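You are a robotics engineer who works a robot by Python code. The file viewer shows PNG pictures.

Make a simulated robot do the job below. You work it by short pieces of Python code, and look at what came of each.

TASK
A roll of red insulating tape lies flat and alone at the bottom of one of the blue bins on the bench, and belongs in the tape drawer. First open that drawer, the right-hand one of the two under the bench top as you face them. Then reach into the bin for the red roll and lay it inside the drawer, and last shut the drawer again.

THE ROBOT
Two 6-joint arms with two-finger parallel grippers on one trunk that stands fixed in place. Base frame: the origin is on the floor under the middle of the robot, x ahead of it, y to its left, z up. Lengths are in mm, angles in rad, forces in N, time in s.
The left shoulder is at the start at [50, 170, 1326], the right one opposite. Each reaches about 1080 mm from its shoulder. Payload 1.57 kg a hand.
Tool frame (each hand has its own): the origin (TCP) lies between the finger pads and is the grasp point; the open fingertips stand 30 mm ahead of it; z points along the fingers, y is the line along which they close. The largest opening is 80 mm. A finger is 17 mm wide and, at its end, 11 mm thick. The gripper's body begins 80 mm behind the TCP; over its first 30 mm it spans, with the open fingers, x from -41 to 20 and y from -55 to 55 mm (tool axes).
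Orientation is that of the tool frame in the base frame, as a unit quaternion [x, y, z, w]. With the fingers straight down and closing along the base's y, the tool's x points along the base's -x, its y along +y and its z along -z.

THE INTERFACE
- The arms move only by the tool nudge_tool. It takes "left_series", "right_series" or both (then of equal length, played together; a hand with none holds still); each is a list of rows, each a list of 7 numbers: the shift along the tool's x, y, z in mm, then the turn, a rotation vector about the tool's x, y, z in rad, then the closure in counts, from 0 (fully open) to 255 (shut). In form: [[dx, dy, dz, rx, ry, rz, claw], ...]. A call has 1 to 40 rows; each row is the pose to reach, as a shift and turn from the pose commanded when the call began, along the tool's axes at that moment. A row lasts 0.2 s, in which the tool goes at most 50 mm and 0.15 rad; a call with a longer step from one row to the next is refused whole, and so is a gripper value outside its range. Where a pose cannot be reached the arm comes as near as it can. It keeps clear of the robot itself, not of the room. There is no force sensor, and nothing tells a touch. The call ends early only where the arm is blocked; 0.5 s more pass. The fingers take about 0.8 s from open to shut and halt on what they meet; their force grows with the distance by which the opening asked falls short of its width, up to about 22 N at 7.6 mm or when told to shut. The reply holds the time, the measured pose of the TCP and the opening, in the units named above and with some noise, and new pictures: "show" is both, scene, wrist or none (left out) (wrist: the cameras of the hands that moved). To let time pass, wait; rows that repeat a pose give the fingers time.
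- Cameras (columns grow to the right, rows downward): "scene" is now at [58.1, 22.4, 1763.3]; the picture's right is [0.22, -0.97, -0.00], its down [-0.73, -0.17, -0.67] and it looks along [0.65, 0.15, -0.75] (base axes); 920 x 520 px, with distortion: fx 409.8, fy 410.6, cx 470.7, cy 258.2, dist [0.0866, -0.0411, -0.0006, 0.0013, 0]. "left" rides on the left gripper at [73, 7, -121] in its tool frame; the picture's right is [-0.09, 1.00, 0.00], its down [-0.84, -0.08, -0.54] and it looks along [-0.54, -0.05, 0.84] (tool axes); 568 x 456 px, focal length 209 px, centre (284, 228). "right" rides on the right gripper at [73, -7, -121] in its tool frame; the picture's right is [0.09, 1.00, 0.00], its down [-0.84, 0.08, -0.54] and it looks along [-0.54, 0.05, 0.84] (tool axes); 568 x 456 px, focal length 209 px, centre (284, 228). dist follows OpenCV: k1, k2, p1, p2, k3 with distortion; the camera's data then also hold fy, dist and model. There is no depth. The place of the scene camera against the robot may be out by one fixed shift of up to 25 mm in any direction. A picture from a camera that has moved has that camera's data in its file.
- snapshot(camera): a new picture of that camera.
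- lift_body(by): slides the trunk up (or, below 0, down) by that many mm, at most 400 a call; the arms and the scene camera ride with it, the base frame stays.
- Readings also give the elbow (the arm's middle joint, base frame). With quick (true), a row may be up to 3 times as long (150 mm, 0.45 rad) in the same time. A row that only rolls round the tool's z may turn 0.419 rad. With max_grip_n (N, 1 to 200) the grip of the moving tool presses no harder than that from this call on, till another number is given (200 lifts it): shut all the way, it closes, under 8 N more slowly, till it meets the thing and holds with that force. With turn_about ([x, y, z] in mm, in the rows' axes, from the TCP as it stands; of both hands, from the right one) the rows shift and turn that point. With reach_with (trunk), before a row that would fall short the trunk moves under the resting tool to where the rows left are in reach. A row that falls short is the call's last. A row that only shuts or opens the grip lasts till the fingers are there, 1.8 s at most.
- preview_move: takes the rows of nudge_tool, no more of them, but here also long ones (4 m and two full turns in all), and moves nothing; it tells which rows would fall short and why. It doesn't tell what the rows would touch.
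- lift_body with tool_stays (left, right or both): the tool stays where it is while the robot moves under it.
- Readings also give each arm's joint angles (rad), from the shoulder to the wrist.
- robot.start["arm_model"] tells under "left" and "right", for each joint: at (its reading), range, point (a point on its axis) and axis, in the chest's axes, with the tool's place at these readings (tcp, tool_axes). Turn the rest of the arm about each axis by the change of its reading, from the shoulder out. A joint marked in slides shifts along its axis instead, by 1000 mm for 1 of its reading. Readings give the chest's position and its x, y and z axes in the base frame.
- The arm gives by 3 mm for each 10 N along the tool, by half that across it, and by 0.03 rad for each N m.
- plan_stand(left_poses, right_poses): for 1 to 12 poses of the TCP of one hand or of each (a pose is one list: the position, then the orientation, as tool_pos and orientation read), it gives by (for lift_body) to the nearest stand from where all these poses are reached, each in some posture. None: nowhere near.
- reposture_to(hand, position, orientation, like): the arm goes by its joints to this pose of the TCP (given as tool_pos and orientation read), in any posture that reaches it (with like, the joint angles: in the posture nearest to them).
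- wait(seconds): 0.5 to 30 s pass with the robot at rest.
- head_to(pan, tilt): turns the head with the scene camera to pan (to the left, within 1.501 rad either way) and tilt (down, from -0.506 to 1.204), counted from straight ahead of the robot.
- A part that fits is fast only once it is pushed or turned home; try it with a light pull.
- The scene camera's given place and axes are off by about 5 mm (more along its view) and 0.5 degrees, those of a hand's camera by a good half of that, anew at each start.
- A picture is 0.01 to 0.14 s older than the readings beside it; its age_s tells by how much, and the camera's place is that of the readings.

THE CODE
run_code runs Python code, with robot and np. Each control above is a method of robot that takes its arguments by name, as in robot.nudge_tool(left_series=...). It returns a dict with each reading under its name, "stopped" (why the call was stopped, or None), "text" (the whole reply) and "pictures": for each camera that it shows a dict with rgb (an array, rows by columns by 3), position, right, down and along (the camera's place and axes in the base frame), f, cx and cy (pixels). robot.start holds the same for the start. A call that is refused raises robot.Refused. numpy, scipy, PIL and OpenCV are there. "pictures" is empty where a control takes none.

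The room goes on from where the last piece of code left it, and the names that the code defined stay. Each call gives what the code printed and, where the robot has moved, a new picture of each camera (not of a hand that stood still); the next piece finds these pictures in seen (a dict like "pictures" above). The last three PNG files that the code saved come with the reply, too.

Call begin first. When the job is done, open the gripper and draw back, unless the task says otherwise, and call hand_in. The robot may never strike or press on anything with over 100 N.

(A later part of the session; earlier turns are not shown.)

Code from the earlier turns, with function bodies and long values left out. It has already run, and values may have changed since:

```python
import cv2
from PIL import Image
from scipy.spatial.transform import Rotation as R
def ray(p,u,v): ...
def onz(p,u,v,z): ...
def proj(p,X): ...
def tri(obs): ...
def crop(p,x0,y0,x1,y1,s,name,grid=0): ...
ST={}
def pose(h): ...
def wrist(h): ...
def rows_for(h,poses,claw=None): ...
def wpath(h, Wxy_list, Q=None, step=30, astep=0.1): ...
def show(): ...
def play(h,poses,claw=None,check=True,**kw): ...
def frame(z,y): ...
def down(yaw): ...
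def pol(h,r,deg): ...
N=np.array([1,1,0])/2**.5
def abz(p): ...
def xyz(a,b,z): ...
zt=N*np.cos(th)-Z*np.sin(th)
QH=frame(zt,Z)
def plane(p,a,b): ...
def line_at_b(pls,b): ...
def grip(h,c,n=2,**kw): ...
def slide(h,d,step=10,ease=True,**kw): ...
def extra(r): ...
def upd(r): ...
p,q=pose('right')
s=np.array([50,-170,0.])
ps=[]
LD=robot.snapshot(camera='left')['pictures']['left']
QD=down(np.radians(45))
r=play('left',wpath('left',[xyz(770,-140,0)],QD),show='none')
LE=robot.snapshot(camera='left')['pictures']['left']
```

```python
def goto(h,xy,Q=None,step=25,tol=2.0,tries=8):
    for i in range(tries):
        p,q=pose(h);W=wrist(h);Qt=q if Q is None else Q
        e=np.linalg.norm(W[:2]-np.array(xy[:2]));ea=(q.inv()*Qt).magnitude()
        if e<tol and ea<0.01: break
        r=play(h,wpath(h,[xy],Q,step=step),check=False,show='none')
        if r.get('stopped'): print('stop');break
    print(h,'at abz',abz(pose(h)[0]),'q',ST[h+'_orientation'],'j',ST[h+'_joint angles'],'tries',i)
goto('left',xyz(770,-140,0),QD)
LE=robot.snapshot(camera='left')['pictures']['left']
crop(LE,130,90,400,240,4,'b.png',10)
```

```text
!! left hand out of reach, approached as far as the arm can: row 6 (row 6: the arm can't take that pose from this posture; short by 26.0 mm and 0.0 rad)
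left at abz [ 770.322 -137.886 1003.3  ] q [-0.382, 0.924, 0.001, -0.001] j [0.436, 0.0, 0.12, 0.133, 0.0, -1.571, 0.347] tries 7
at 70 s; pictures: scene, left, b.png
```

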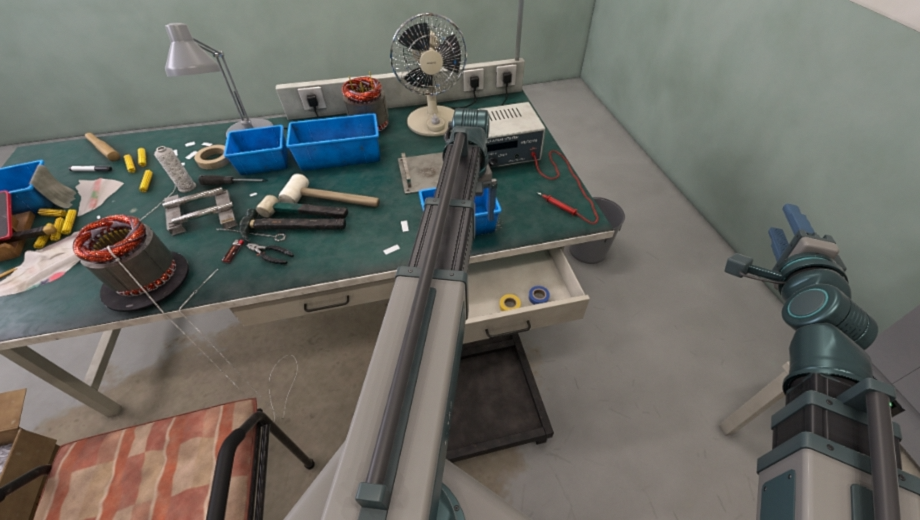

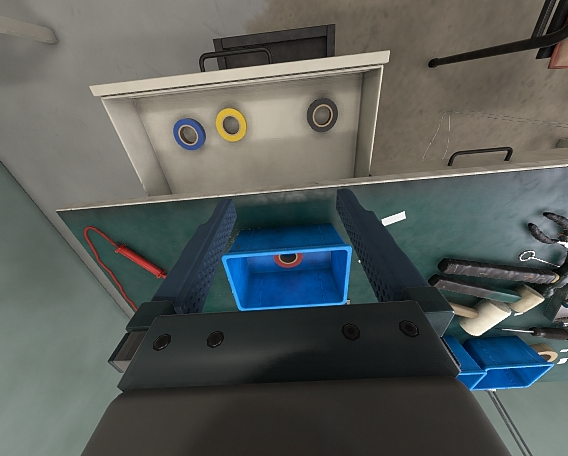

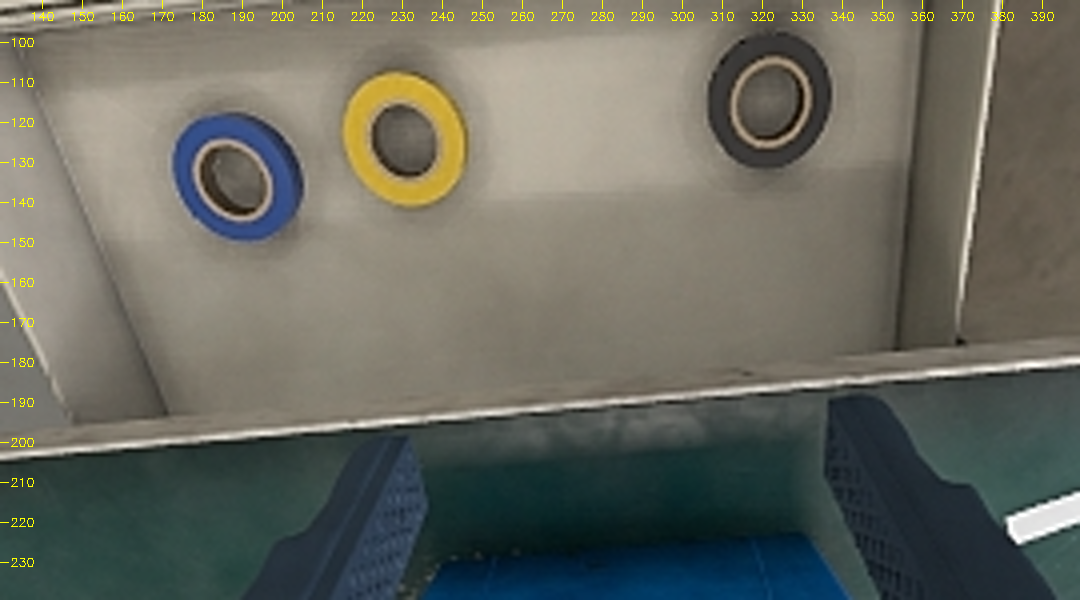

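```python
for nme,a,b in [('blue',(92.3,229.7),(187.8,134.5)),('yellow',(123.2,224),(230.8,124.5)),('black',(191.7,218.3),(322.2,115))]:
    X,e=tri([(LD,*a),(LE,*b)]);print(nme,abz(X),e)
def line_at_a(pls,a):
    A=np.array([n for n,c in pls]+[N]);y=np.array([c for n,c in pls]+[a]);return abz(np.linalg.lstsq(A,y,rcond=None)[0])
p1=plane(LD,(57.5,218.5),(102,275.5));p2=plane(LE,(140,117),(171.5,193))
print('floor edge right',line_at_a([p1,p2],750),line_at_a([p1,p2],830))
print('front top corner',abz(tri([(LD,207.5,198.5),(LE,389.5,51)])[0]))
print('inner corners',abz(onz(LE,383,64,718)),abz(onz(LE,102,98,718)),'bench edge',abz(onz(LE,280,190.5,760)))
ROLL=np.array([805.6,591.7,781.5]);print(abz(ROLL))
goto('left',ROLL,QD,tol=3,tries=4)
LF=robot.snapshot(camera='left')['pictures']['left']
crop(LF,180,70,400,240,5,'b.png',10)
```

```text
blue [ 749.572 -342.652  644.465] [array([0.3, 0.2]), array([-0.3, -0.4])]
yellow [ 739.107 -246.903  645.763] [array([0.4, 0.3]), array([-0.4, -0.5])]
black [739.896 -57.93  643.228] [array([0.3, 0.3]), array([-0.3, -0.5])]
floor edge right [ 750.    -439.458  625.807] [ 830.    -439.596  625.679]
front top corner [657.26   32.308 714.78 ]
inner corners [673.076  24.238 718.   ] [ 674.364 -432.393  718.   ] bench edge [ 847.647 -153.433  760.   ]
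[ 988.04 -151.25  781.5 ]
left at abz [ 986.414 -151.462 1003.   ] q [-0.382, 0.924, 0.001, -0.001] j [0.508, 0.0, 0.225, 0.237, 0.0, -1.573, 0.276] tries 1
at 72 s; pictures: scene, left, b.png
```

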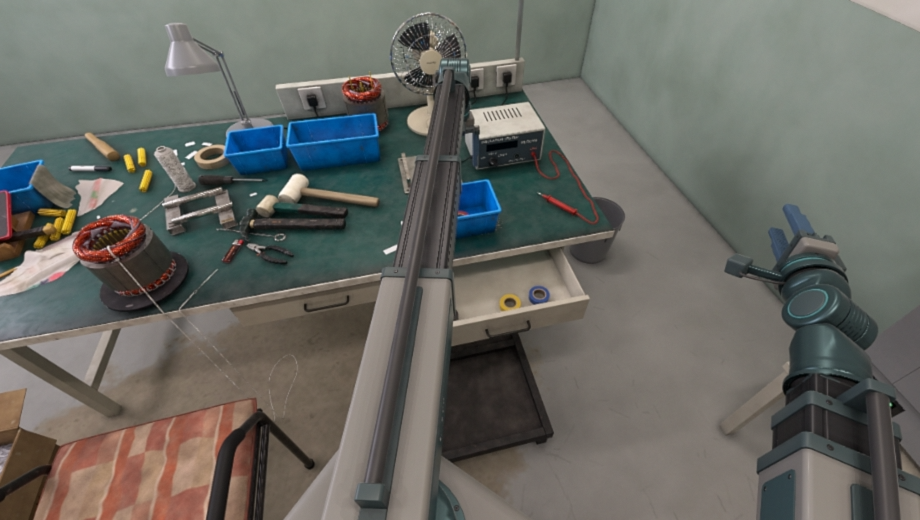

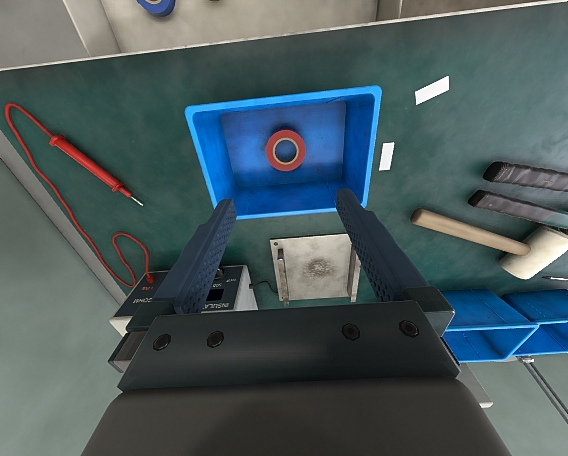

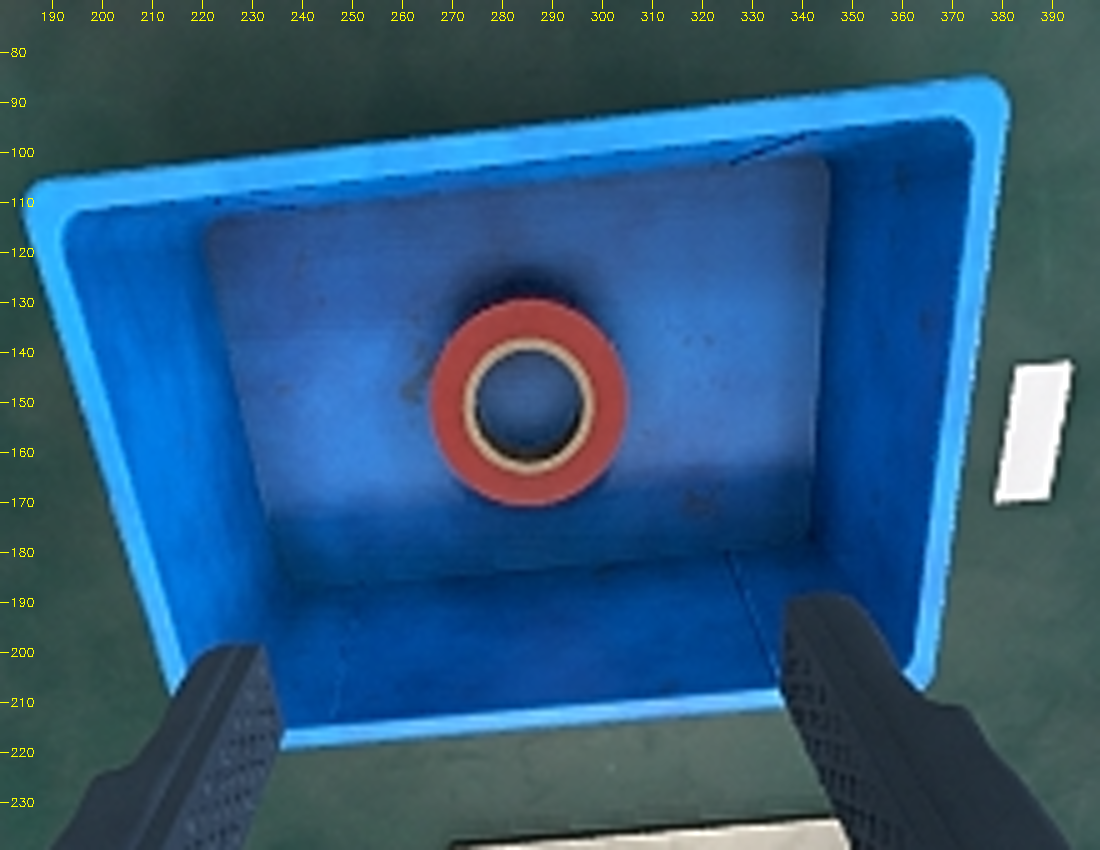

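```python
def ring(p,z,roi=None):
    im=p['rgb'].astype(float);m=((im[...,0]>1.5*im[...,1])&(im[...,0]>1.3*im[...,2])&(im[...,0]>70)).astype(np.uint8)
    if roi is not None:
        mm=np.zeros_like(m);mm[roi[1]:roi[3],roi[0]:roi[2]]=1;m*=mm
    cs,_=cv2.findContours(m,cv2.RETR_EXTERNAL,cv2.CHAIN_APPROX_NONE);c=max(cs,key=cv2.contourArea)[:,0]
    X=np.array([abz(onz(p,u,v,z))[:2] for u,v in c])
    s=np.linalg.lstsq(np.c_[2*X,np.ones(len(X))],(X**2).sum(1),rcond=None)[0];r_=np.sqrt(s[2]+s[0]**2+s[1]**2)
    return s[:2],2*r_,np.std(np.linalg.norm(X-s[:2],axis=1))
print(ring(LF,781.5,(230,100,340,200)))
upd(robot.lift_body(by=-140));print(abz(pose('left')[0]))
LG=robot.snapshot(camera='left')['pictures']['left']
print(ring(LG,781.5,(230,100,340,240)))
crop(LG,180,90,400,260,5,'b.png',10)
```

```text
(array([ 988.4  , -150.034]), np.float64(60.38332692740425), np.float64(0.5468780800460336))
[ 984.929 -151.957  863.1  ]
(array([ 989.216, -151.289]), np.float64(61.20317755751126), np.float64(0.3456322711334162))
at 74 s; pictures: scene, right, left, b.png
```

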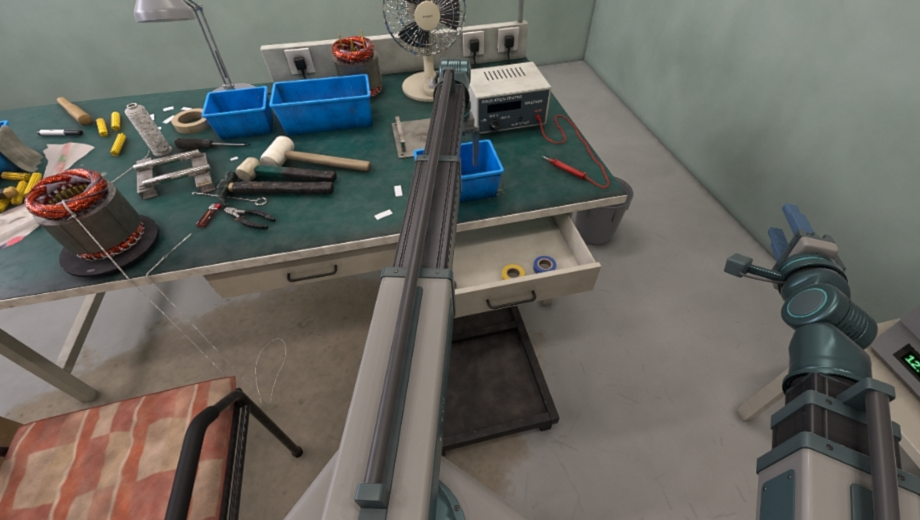

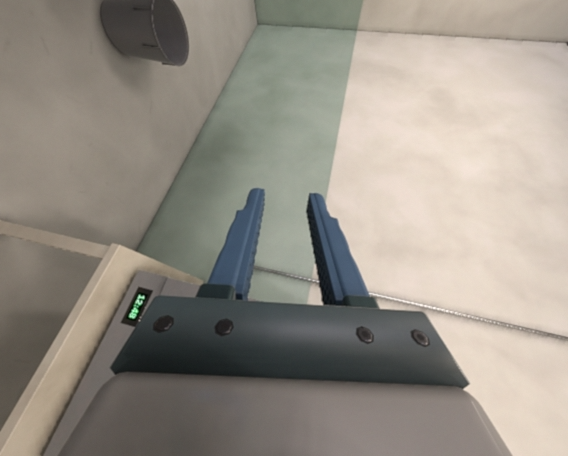

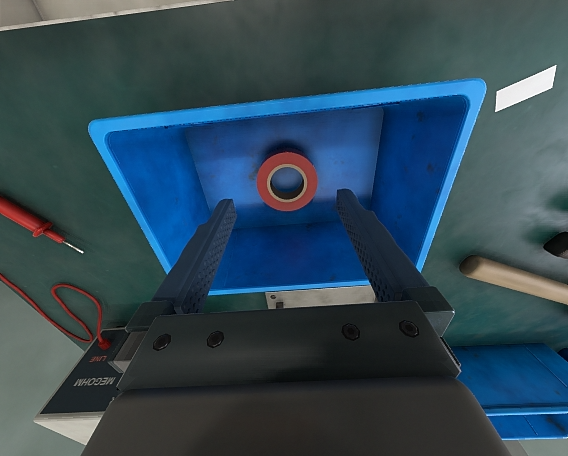

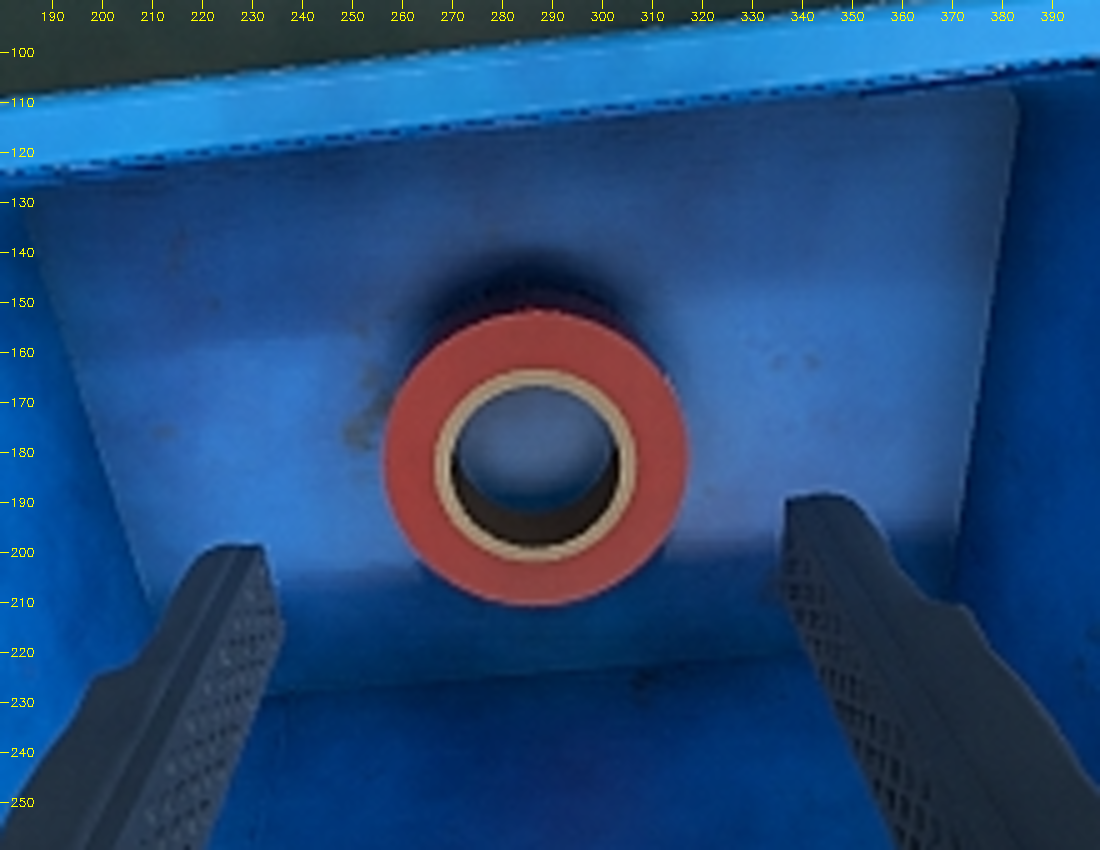

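```python
r=slide('left',xyz(4,0.5,0),step=2,ease=False,show='none');print(abz(pose('left')[0]))
upd(robot.lift_body(by=-45));print(abz(pose('left')[0]))
LH=robot.snapshot(camera='left')['pictures']['left']
print(ring(LH,781.5,(230,100,340,270)))
crop(LH,180,110,400,280,5,'b.png',10)
```

```text
[ 989.737 -151.533  864.3  ]
[ 990.374 -153.159  819.4  ]
(array([ 991.004, -150.766]), np.float64(61.336971398054686), np.float64(0.2586448107261748))
at 76 s; pictures: scene, right, left, b.png
```

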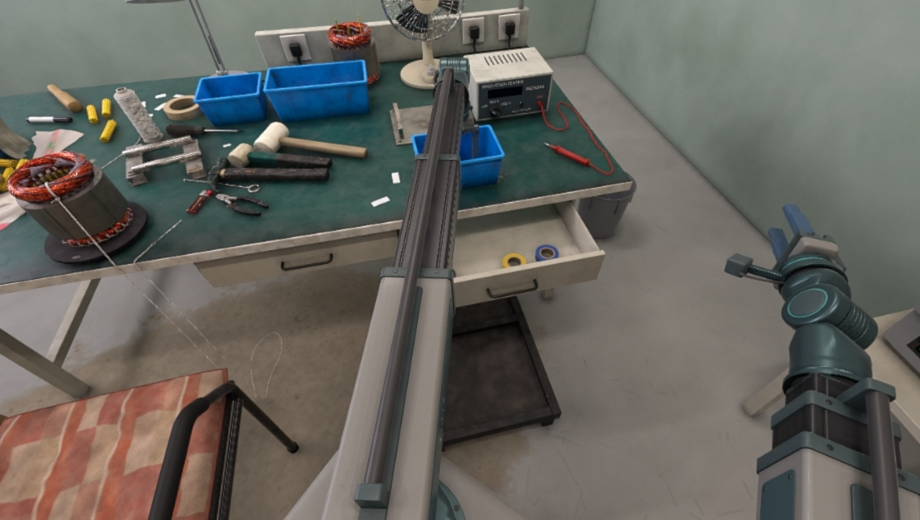

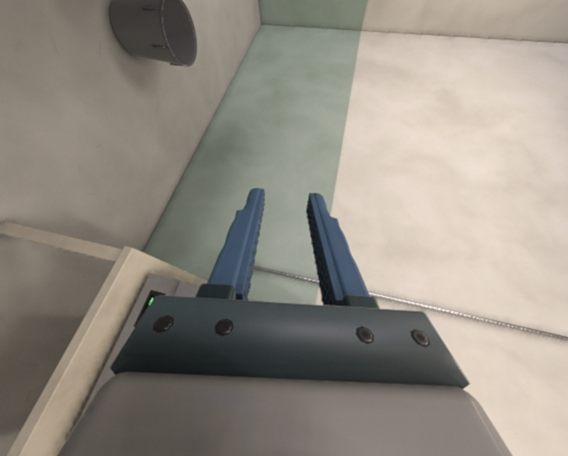

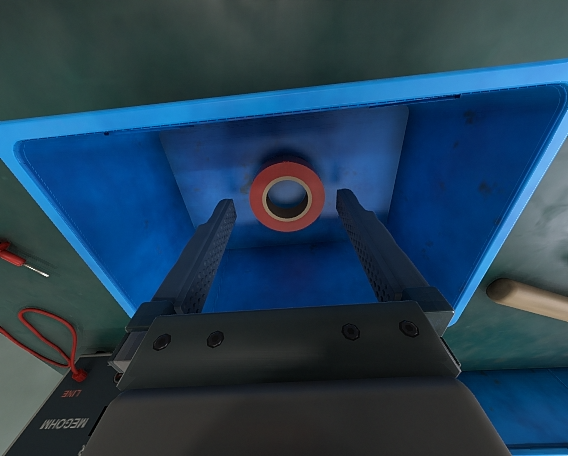

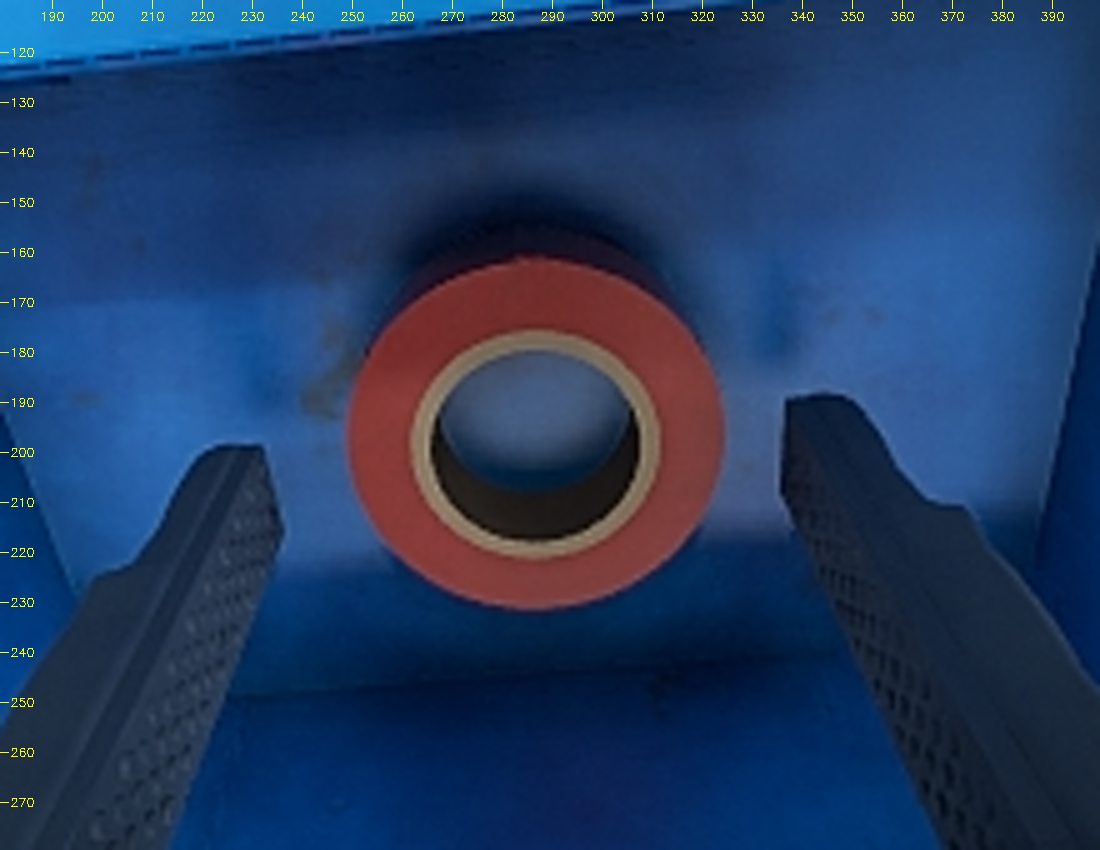

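```python
upd(robot.lift_body(by=-22));print(abz(pose('left')[0]))
LI=robot.snapshot(camera='left')['pictures']['left']
print(ring(LI,781.5,(230,100,340,280)))
r=grip('left',255,3,max_grip_n=15);show();ZG=pose('left')[0][2]
LJ=robot.snapshot(camera='left')['pictures']['left']
print(ring(LJ,781.5,(220,100,350,280)))
crop(LJ,180,120,400,290,5,'b.png',10)
```

```text
[ 989.949 -151.038  796.1  ]
(array([ 990.987, -150.269]), np.float64(62.15513470765609), np.float64(0.2651629970287385))
left [808.1, 593.4, 796.0] [-0.382, 0.924, 0.001, 0.001] open 61.5 j [0.51, 0.0, 0.229, 0.237, 0.0, -1.567, 0.274] W [ 807.861  592.825 1015.999]
right [702.6, -99.8, 969.3] [0.498, 0.601, 0.482, 0.398] open 33.0 j [-0.068, 0.0, 0.03, 0.012, 0.501, -0.248, 1.059] W [ 491.723 -140.053 1017.368]
chest [1.0, 0.6, 1017.8] t 79.2
(array([ 990.489, -150.943]), np.float64(61.72002334645354), np.float64(0.2592003136514624))
at 79 s; pictures: scene, right, left, b.png
```

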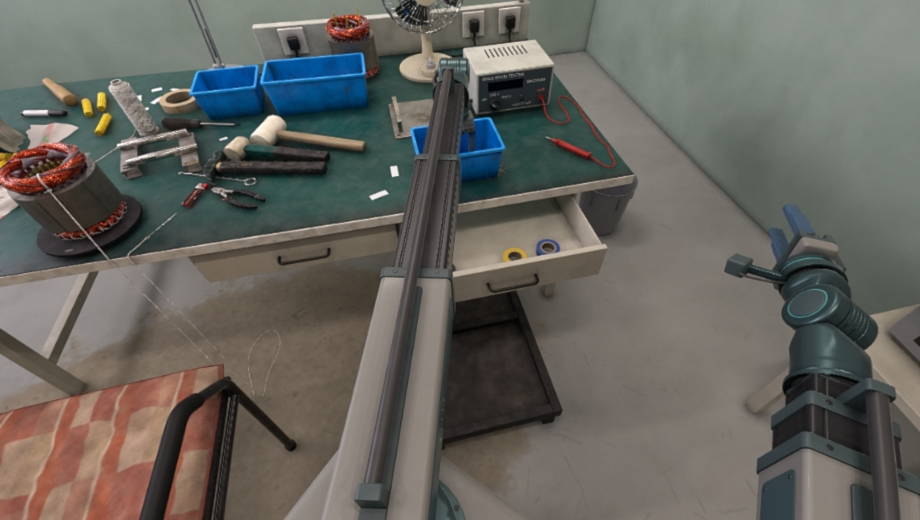

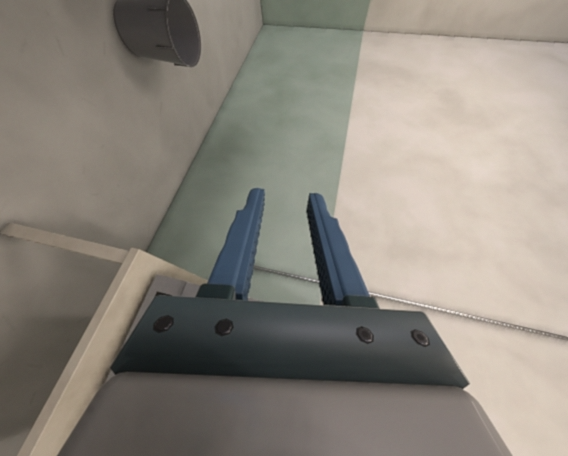

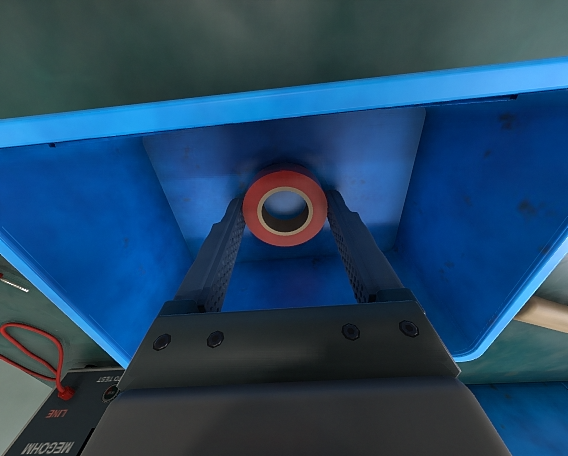

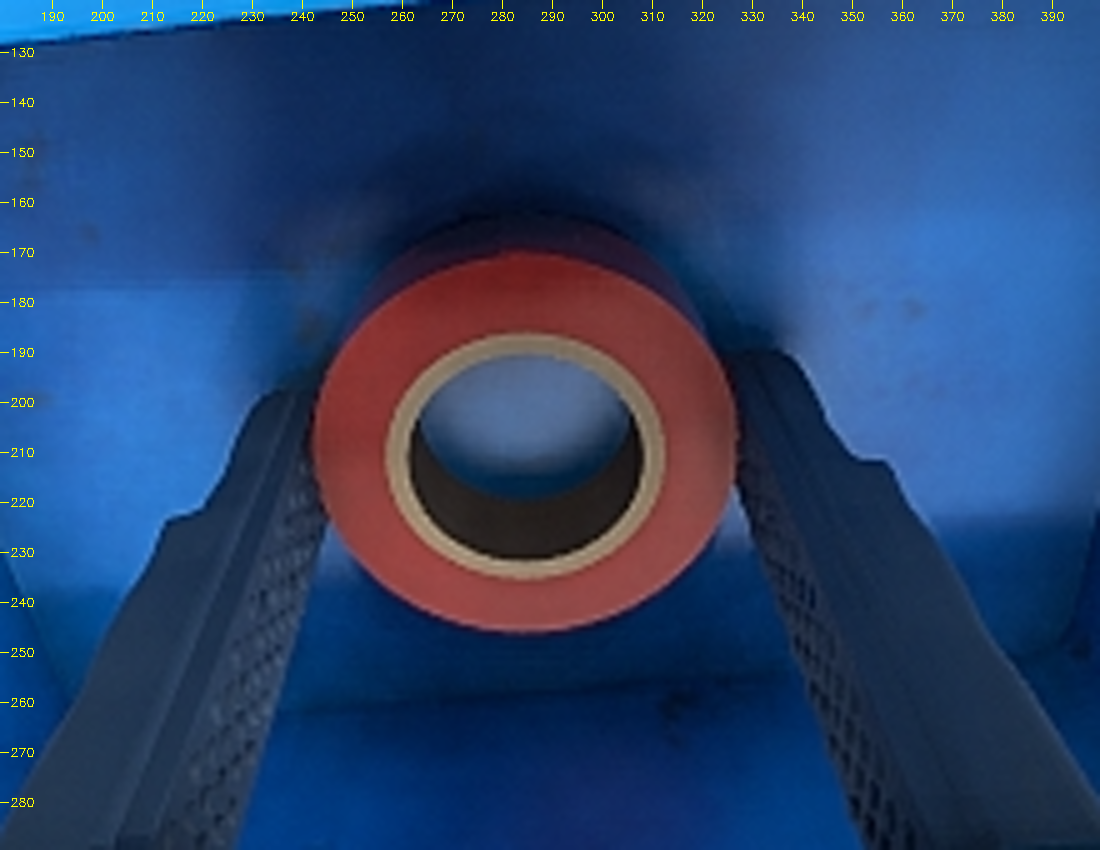

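```python
upd(robot.lift_body(by=25));upd(robot.lift_body(by=115));show()
LK=robot.snapshot(camera='left')['pictures']['left']
print(abz(pose('left')[0]),ring(LK,pose('left')[0][2]-14.5,(220,100,350,280)))
```

```text
left [808.3, 594.3, 937.1] [-0.382, 0.924, 0.001, 0.001] open 61.5 j [0.51, 0.0, 0.229, 0.237, 0.0, -1.567, 0.274] W [ 808.061  593.725 1157.099]
right [703.7, -98.2, 1110.9] [0.499, 0.602, 0.481, 0.398] open 33.0 j [-0.068, 0.0, 0.03, 0.012, 0.496, -0.251, 1.065] W [ 492.916 -138.176 1159.604]
chest [1.5, 0.8, 1157.8] t 82.1
[ 991.788 -151.321  937.1  ] (array([ 989.711, -151.707]), np.float64(62.98588555332834), np.float64(1.1794934452977004))
at 82 s; pictures: scene, right, left
```

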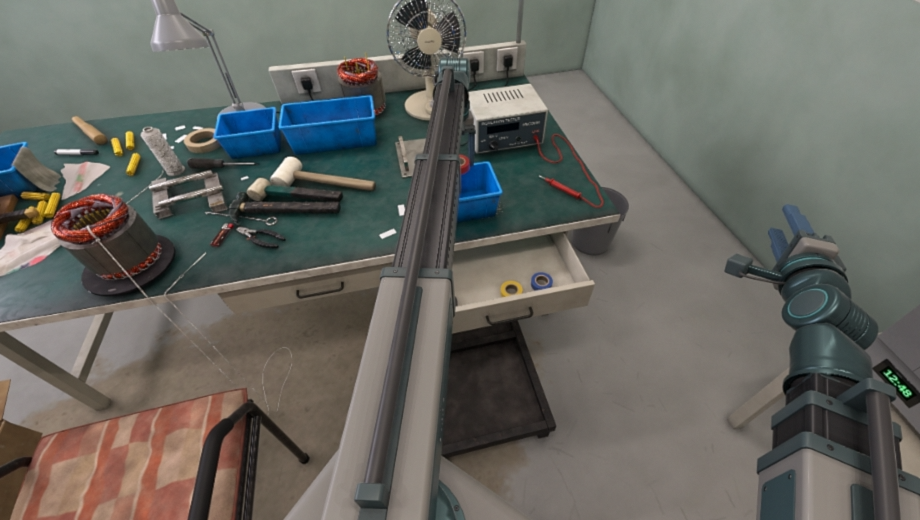

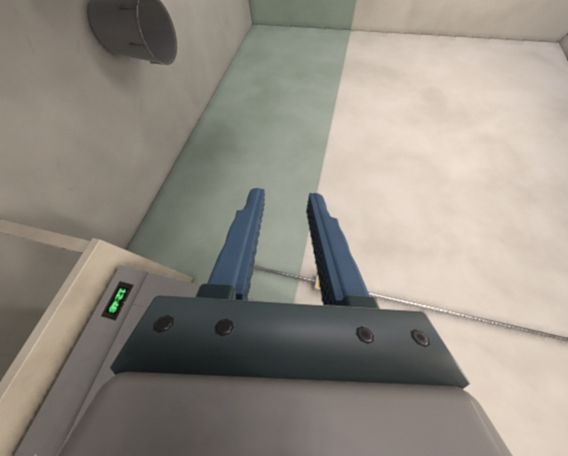

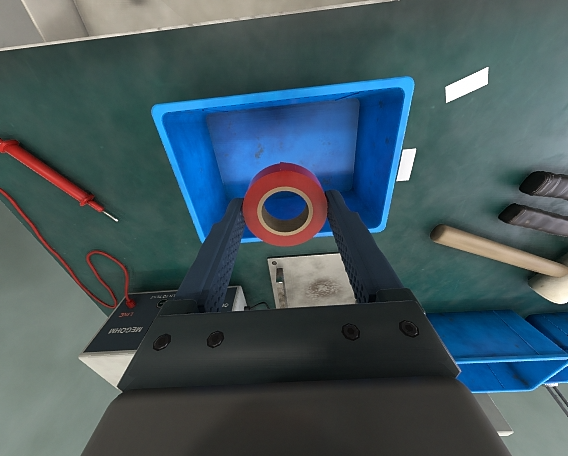

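```python
goto('left',xyz(765,-152,0),QD,step=18,tol=3,tries=4)
p=abz(pose('left')[0])
assert abs(p[0]-765)<6 and abs(p[1]+152)<6
upd(robot.lift_body(by=-200));show()
LL=robot.snapshot(camera='left')['pictures']['left']
print(abz(pose('left')[0]))
```

```text
left at abz [ 765.16  -151.674  936.8  ] q [-0.382, 0.924, 0.001, 0.0] j [0.414, 0.0, 0.122, 0.131, -0.002, -1.569, 0.37] tries 2
left [648.7, 433.3, 736.7] [-0.382, 0.924, 0.001, 0.001] open 61.5 j [0.414, 0.0, 0.122, 0.131, -0.002, -1.569, 0.37] W [648.461 432.725 956.699]
right [703.3, -98.7, 909.6] [0.498, 0.601, 0.482, 0.398] open 33.0 j [-0.068, 0.0, 0.03, 0.012, 0.499, -0.25, 1.061] W [ 492.423 -138.953  957.668]
chest [1.2, -0.4, 959.1] t 88.5
[ 765.09  -152.311  736.7  ]
at 88 s; pictures: scene, right, left
```

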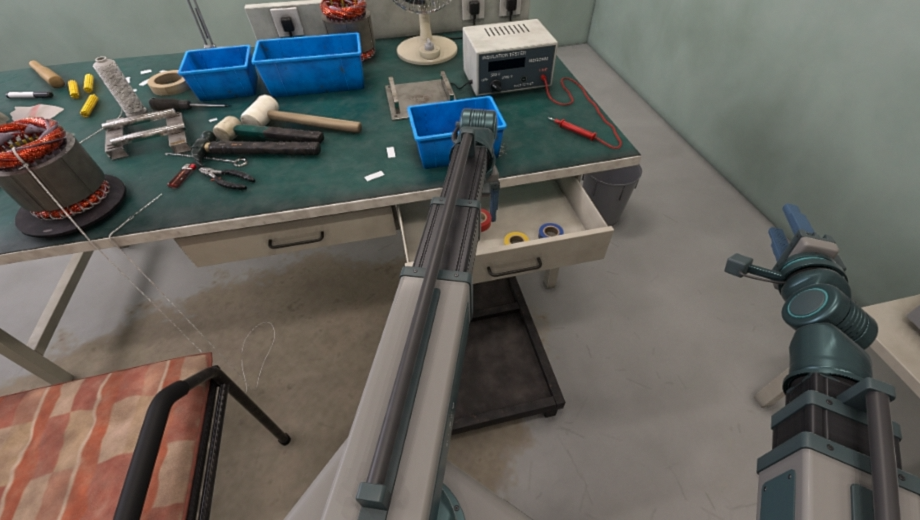

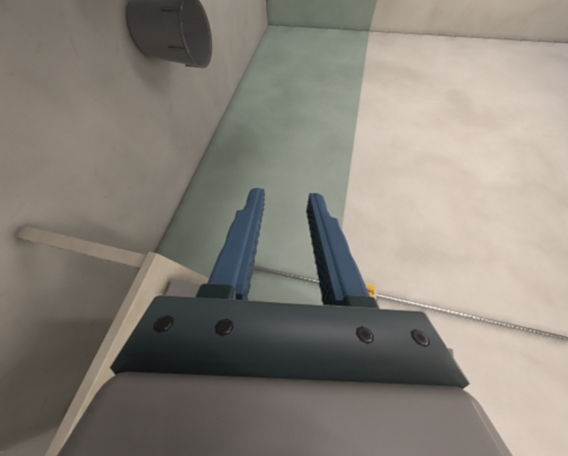

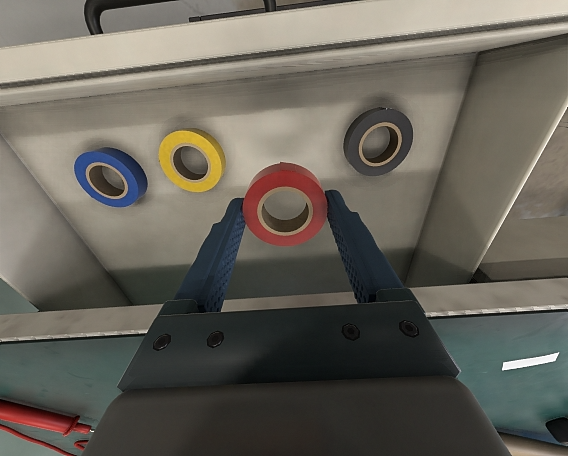

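```python
for nme,a,b,c in [('blue',(92.3,229.7),(187.8,134.5),(107,180.5)),('yellow',(123.2,224),(230.8,124.5),(190.5,162.5)),('black',(191.7,218.3),(322.2,115),(380.5,144))]:
    X,e=tri([(LD,*a),(LE,*b),(LL,*c)]);print(nme,abz(X),e)
upd(robot.lift_body(by=-65));print(abz(pose('left')[0]))
LM=robot.snapshot(camera='left')['pictures']['left']
crop(LM,60,110,480,300,2.5,'b.png',20)
```

```text
blue [ 750.197 -342.757  643.685] [array([0.6, 0.2]), array([-0.1, -0.1]), array([-1.3, -0.6])]
yellow [ 739.462 -246.223  645.776] [array([0.7, 0.4]), array([-0. , -0.3]), array([-1.5, -0.6])]
black [739.436 -56.834 645.899] [array([0.2, 0.6]), array([ 0.5, -0.7]), array([-1.6, -0.5])]
[ 765.019 -151.392  672.1  ]
at 90 s; pictures: scene, right, left, b.png
```

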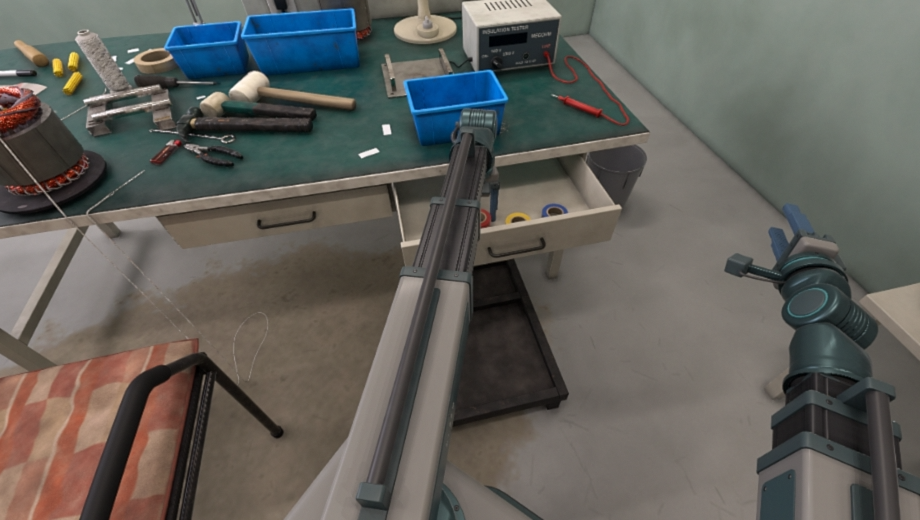

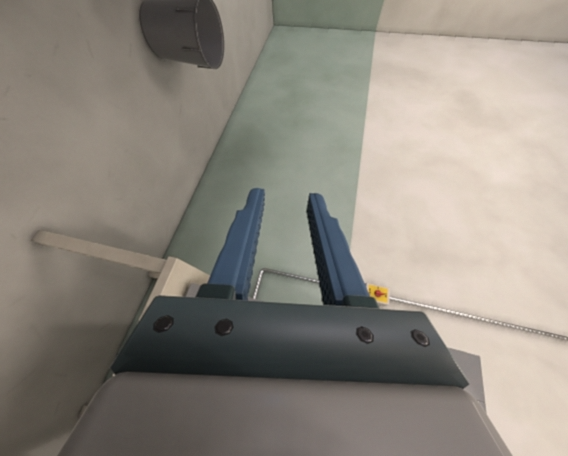

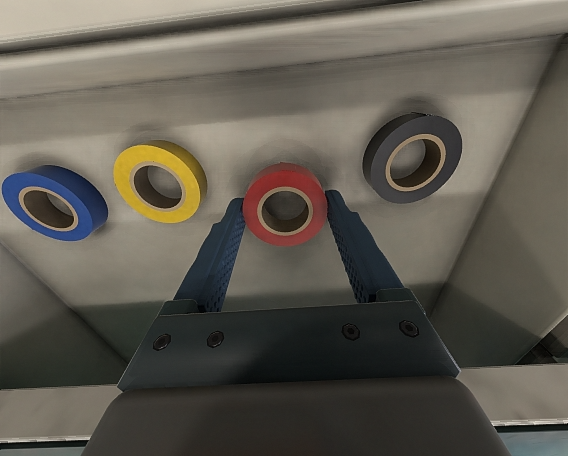

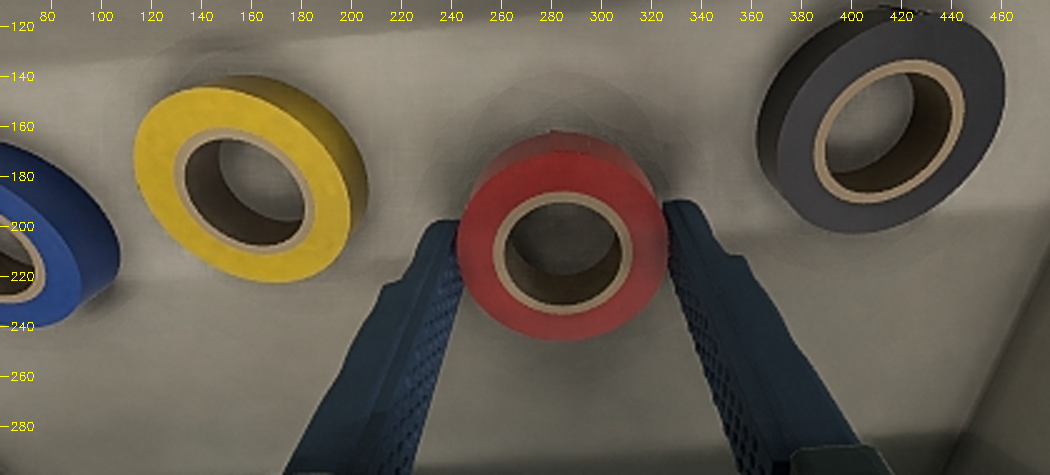

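```python
upd(robot.lift_body(by=-12.5));print(abz(pose('left')[0]))
LN=robot.snapshot(camera='left')['pictures']['left']
r=grip('left',15,3);show()
LO=robot.snapshot(camera='left')['pictures']['left']
crop(LN,200,130,380,280,4,'a.png',10)
crop(LO,200,130,380,280,4,'b.png',10)
```

```text
[ 766.221 -151.179  659.5  ]
left [647.3, 434.7, 658.7] [-0.382, 0.924, 0.001, 0.0] open 75.3 j [0.415, 0.0, 0.122, 0.131, -0.002, -1.571, 0.368] W [647.468 434.293 878.7  ]
right [703.6, -98.9, 831.6] [0.498, 0.601, 0.483, 0.398] open 33.0 j [-0.068, 0.0, 0.031, 0.012, 0.503, -0.248, 1.058] W [ 492.707 -139.378  879.41 ]
chest [1.1, -0.1, 880.6] t 92.3
at 92 s; pictures: scene, right, left, a.png, b.png
```

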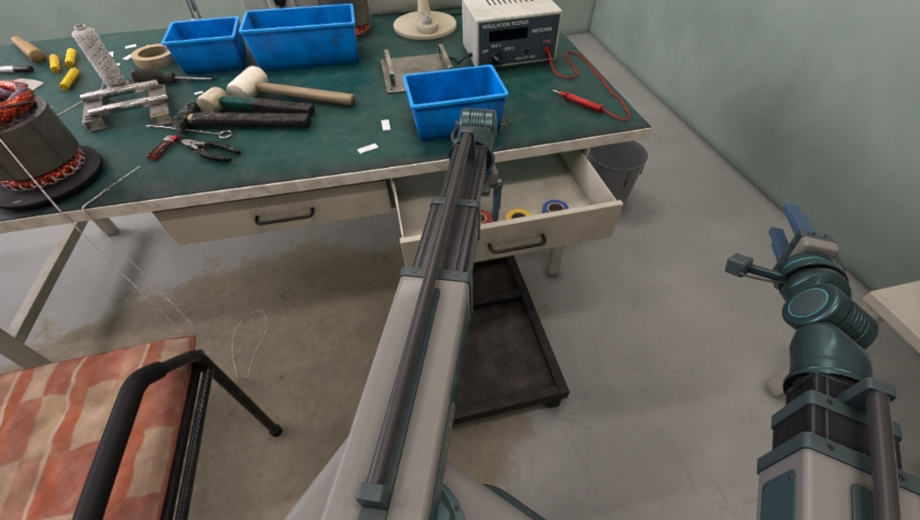

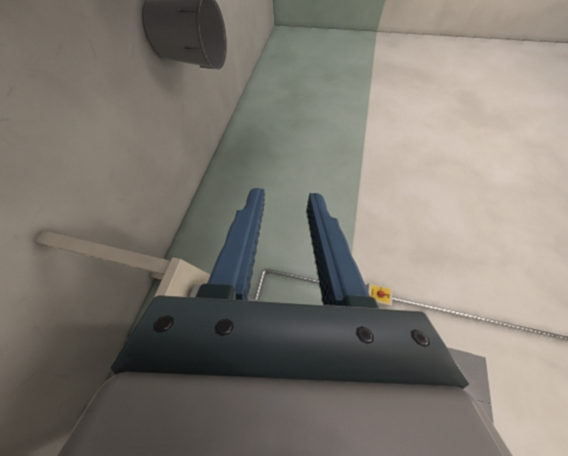

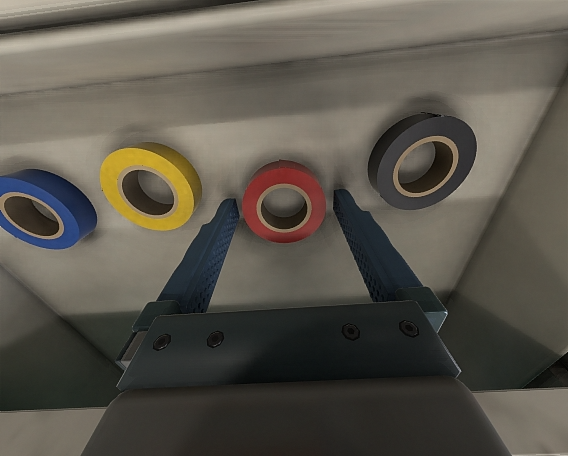

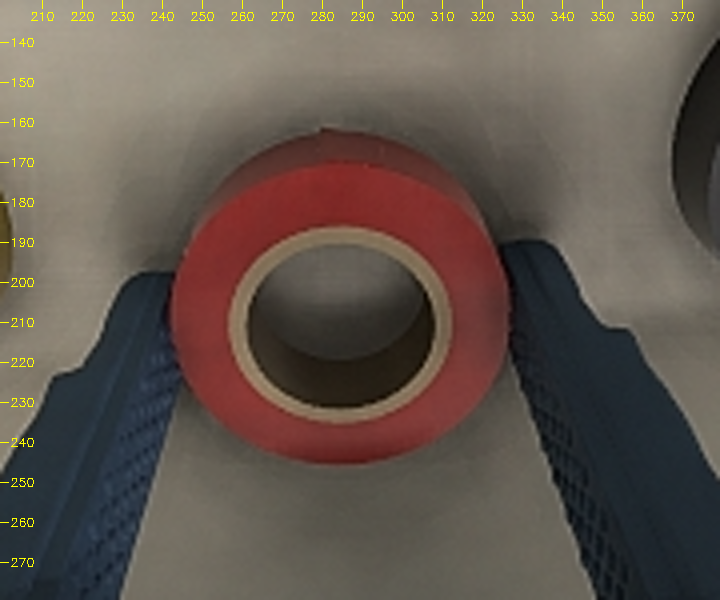

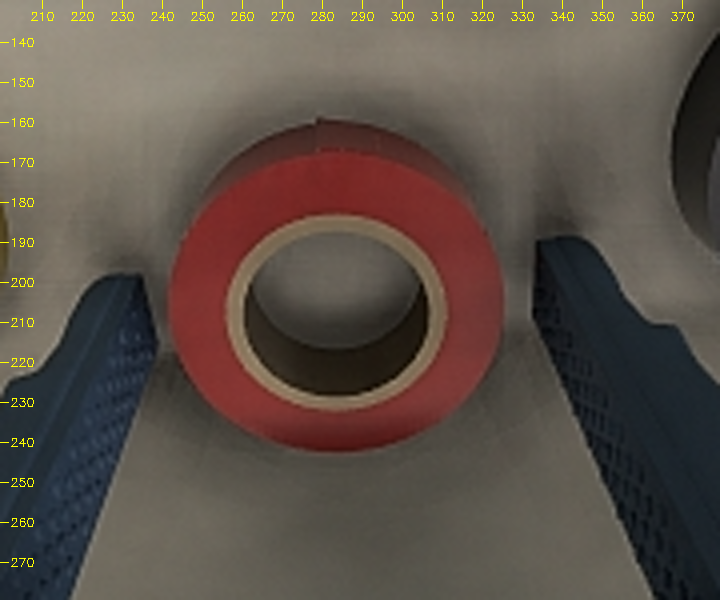

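```python
upd(robot.lift_body(by=40));upd(robot.lift_body(by=260))
LP=robot.snapshot(camera='left')['pictures']['left'];Image.fromarray(LP['rgb']).save('a.png')
goto('left',pol('left',430,62),QD,tol=4,tries=6)
W=xyz(357,-207,wrist('right')[2]);P=W+220*zt
r=upd(robot.reposture_to(hand='right',position=P.tolist(),orientation=QH.as_quat().tolist(),like=[-0.67,0,0.022,0.022,0.489,-0.236,1.066]));show()
print(abz(pose('right')[0]),abz(pose('left')[0]))
```

```text
left at abz [566.817 213.405 958.7  ] q [-0.382, 0.924, 0.001, 0.0] j [1.086, 0.0, 0.01, 0.019, -0.002, -1.569, -0.302] tries 1
left [251.2, 552.9, 959.4] [-0.382, 0.924, 0.001, 0.0] open 75.3 j [1.086, 0.0, 0.01, 0.019, -0.002, -1.569, -0.3] W [ 251.368  552.493 1179.4  ]
right [551.4, 258.7, 1133.6] [0.299, 0.718, 0.58, 0.241] open 33.0 j [-0.672, 0.0, 0.03, 0.014, 0.478, -0.237, 1.082] W [ 398.868  107.082 1179.925]
chest [1.1, 1.8, 1180.3] t 103.7
[ 572.827 -206.97  1133.6  ] [568.585 213.334 959.4  ]
at 104 s; pictures: scene, right, left, a.png
```

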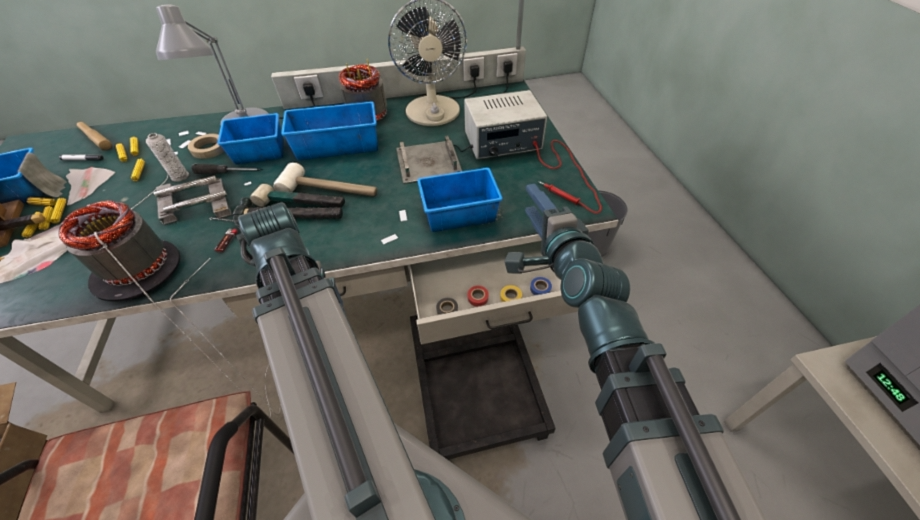

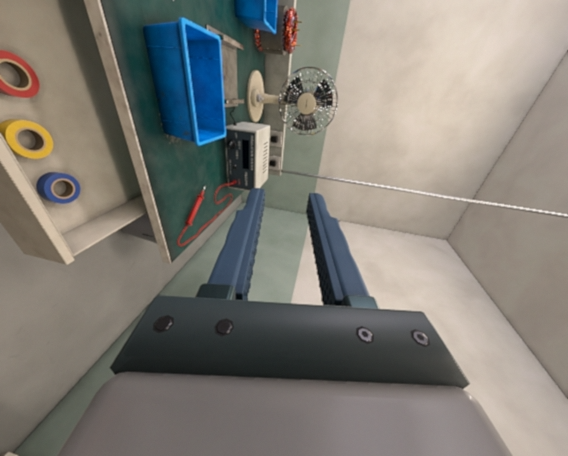

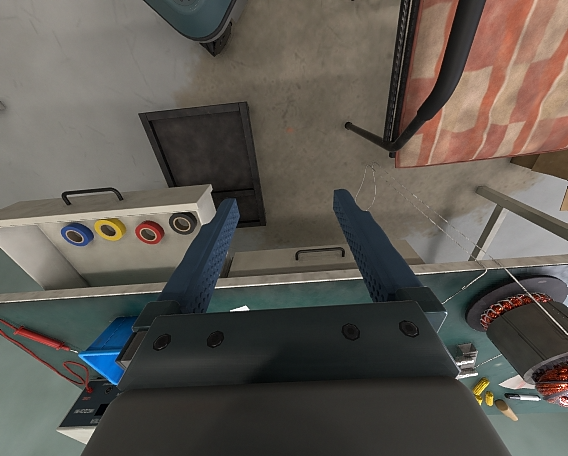

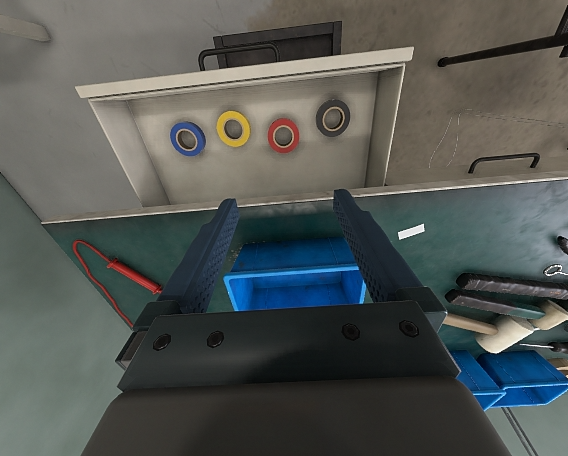

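```python
upd(robot.lift_body(by=-380));upd(robot.lift_body(by=float(667.8-pose('right')[0][2])))
upd(robot.head_to(pan=0.5,tilt=0.55))
RF=robot.snapshot(camera='right')['pictures']['right']
print(abz(pose('right')[0]),[proj(RF,xyz(633.6,b,664.7)) for b in(-160,-207,-250)])
crop(RF,220,90,360,270,5,'b.png',10)
```

```text
[ 571.484 -207.465  666.3  ] [array([303.39 , 133.559]), array([296.177, 188.363]), array([291.065, 227.208])]
at 111 s; pictures: scene, right, left, b.png
```

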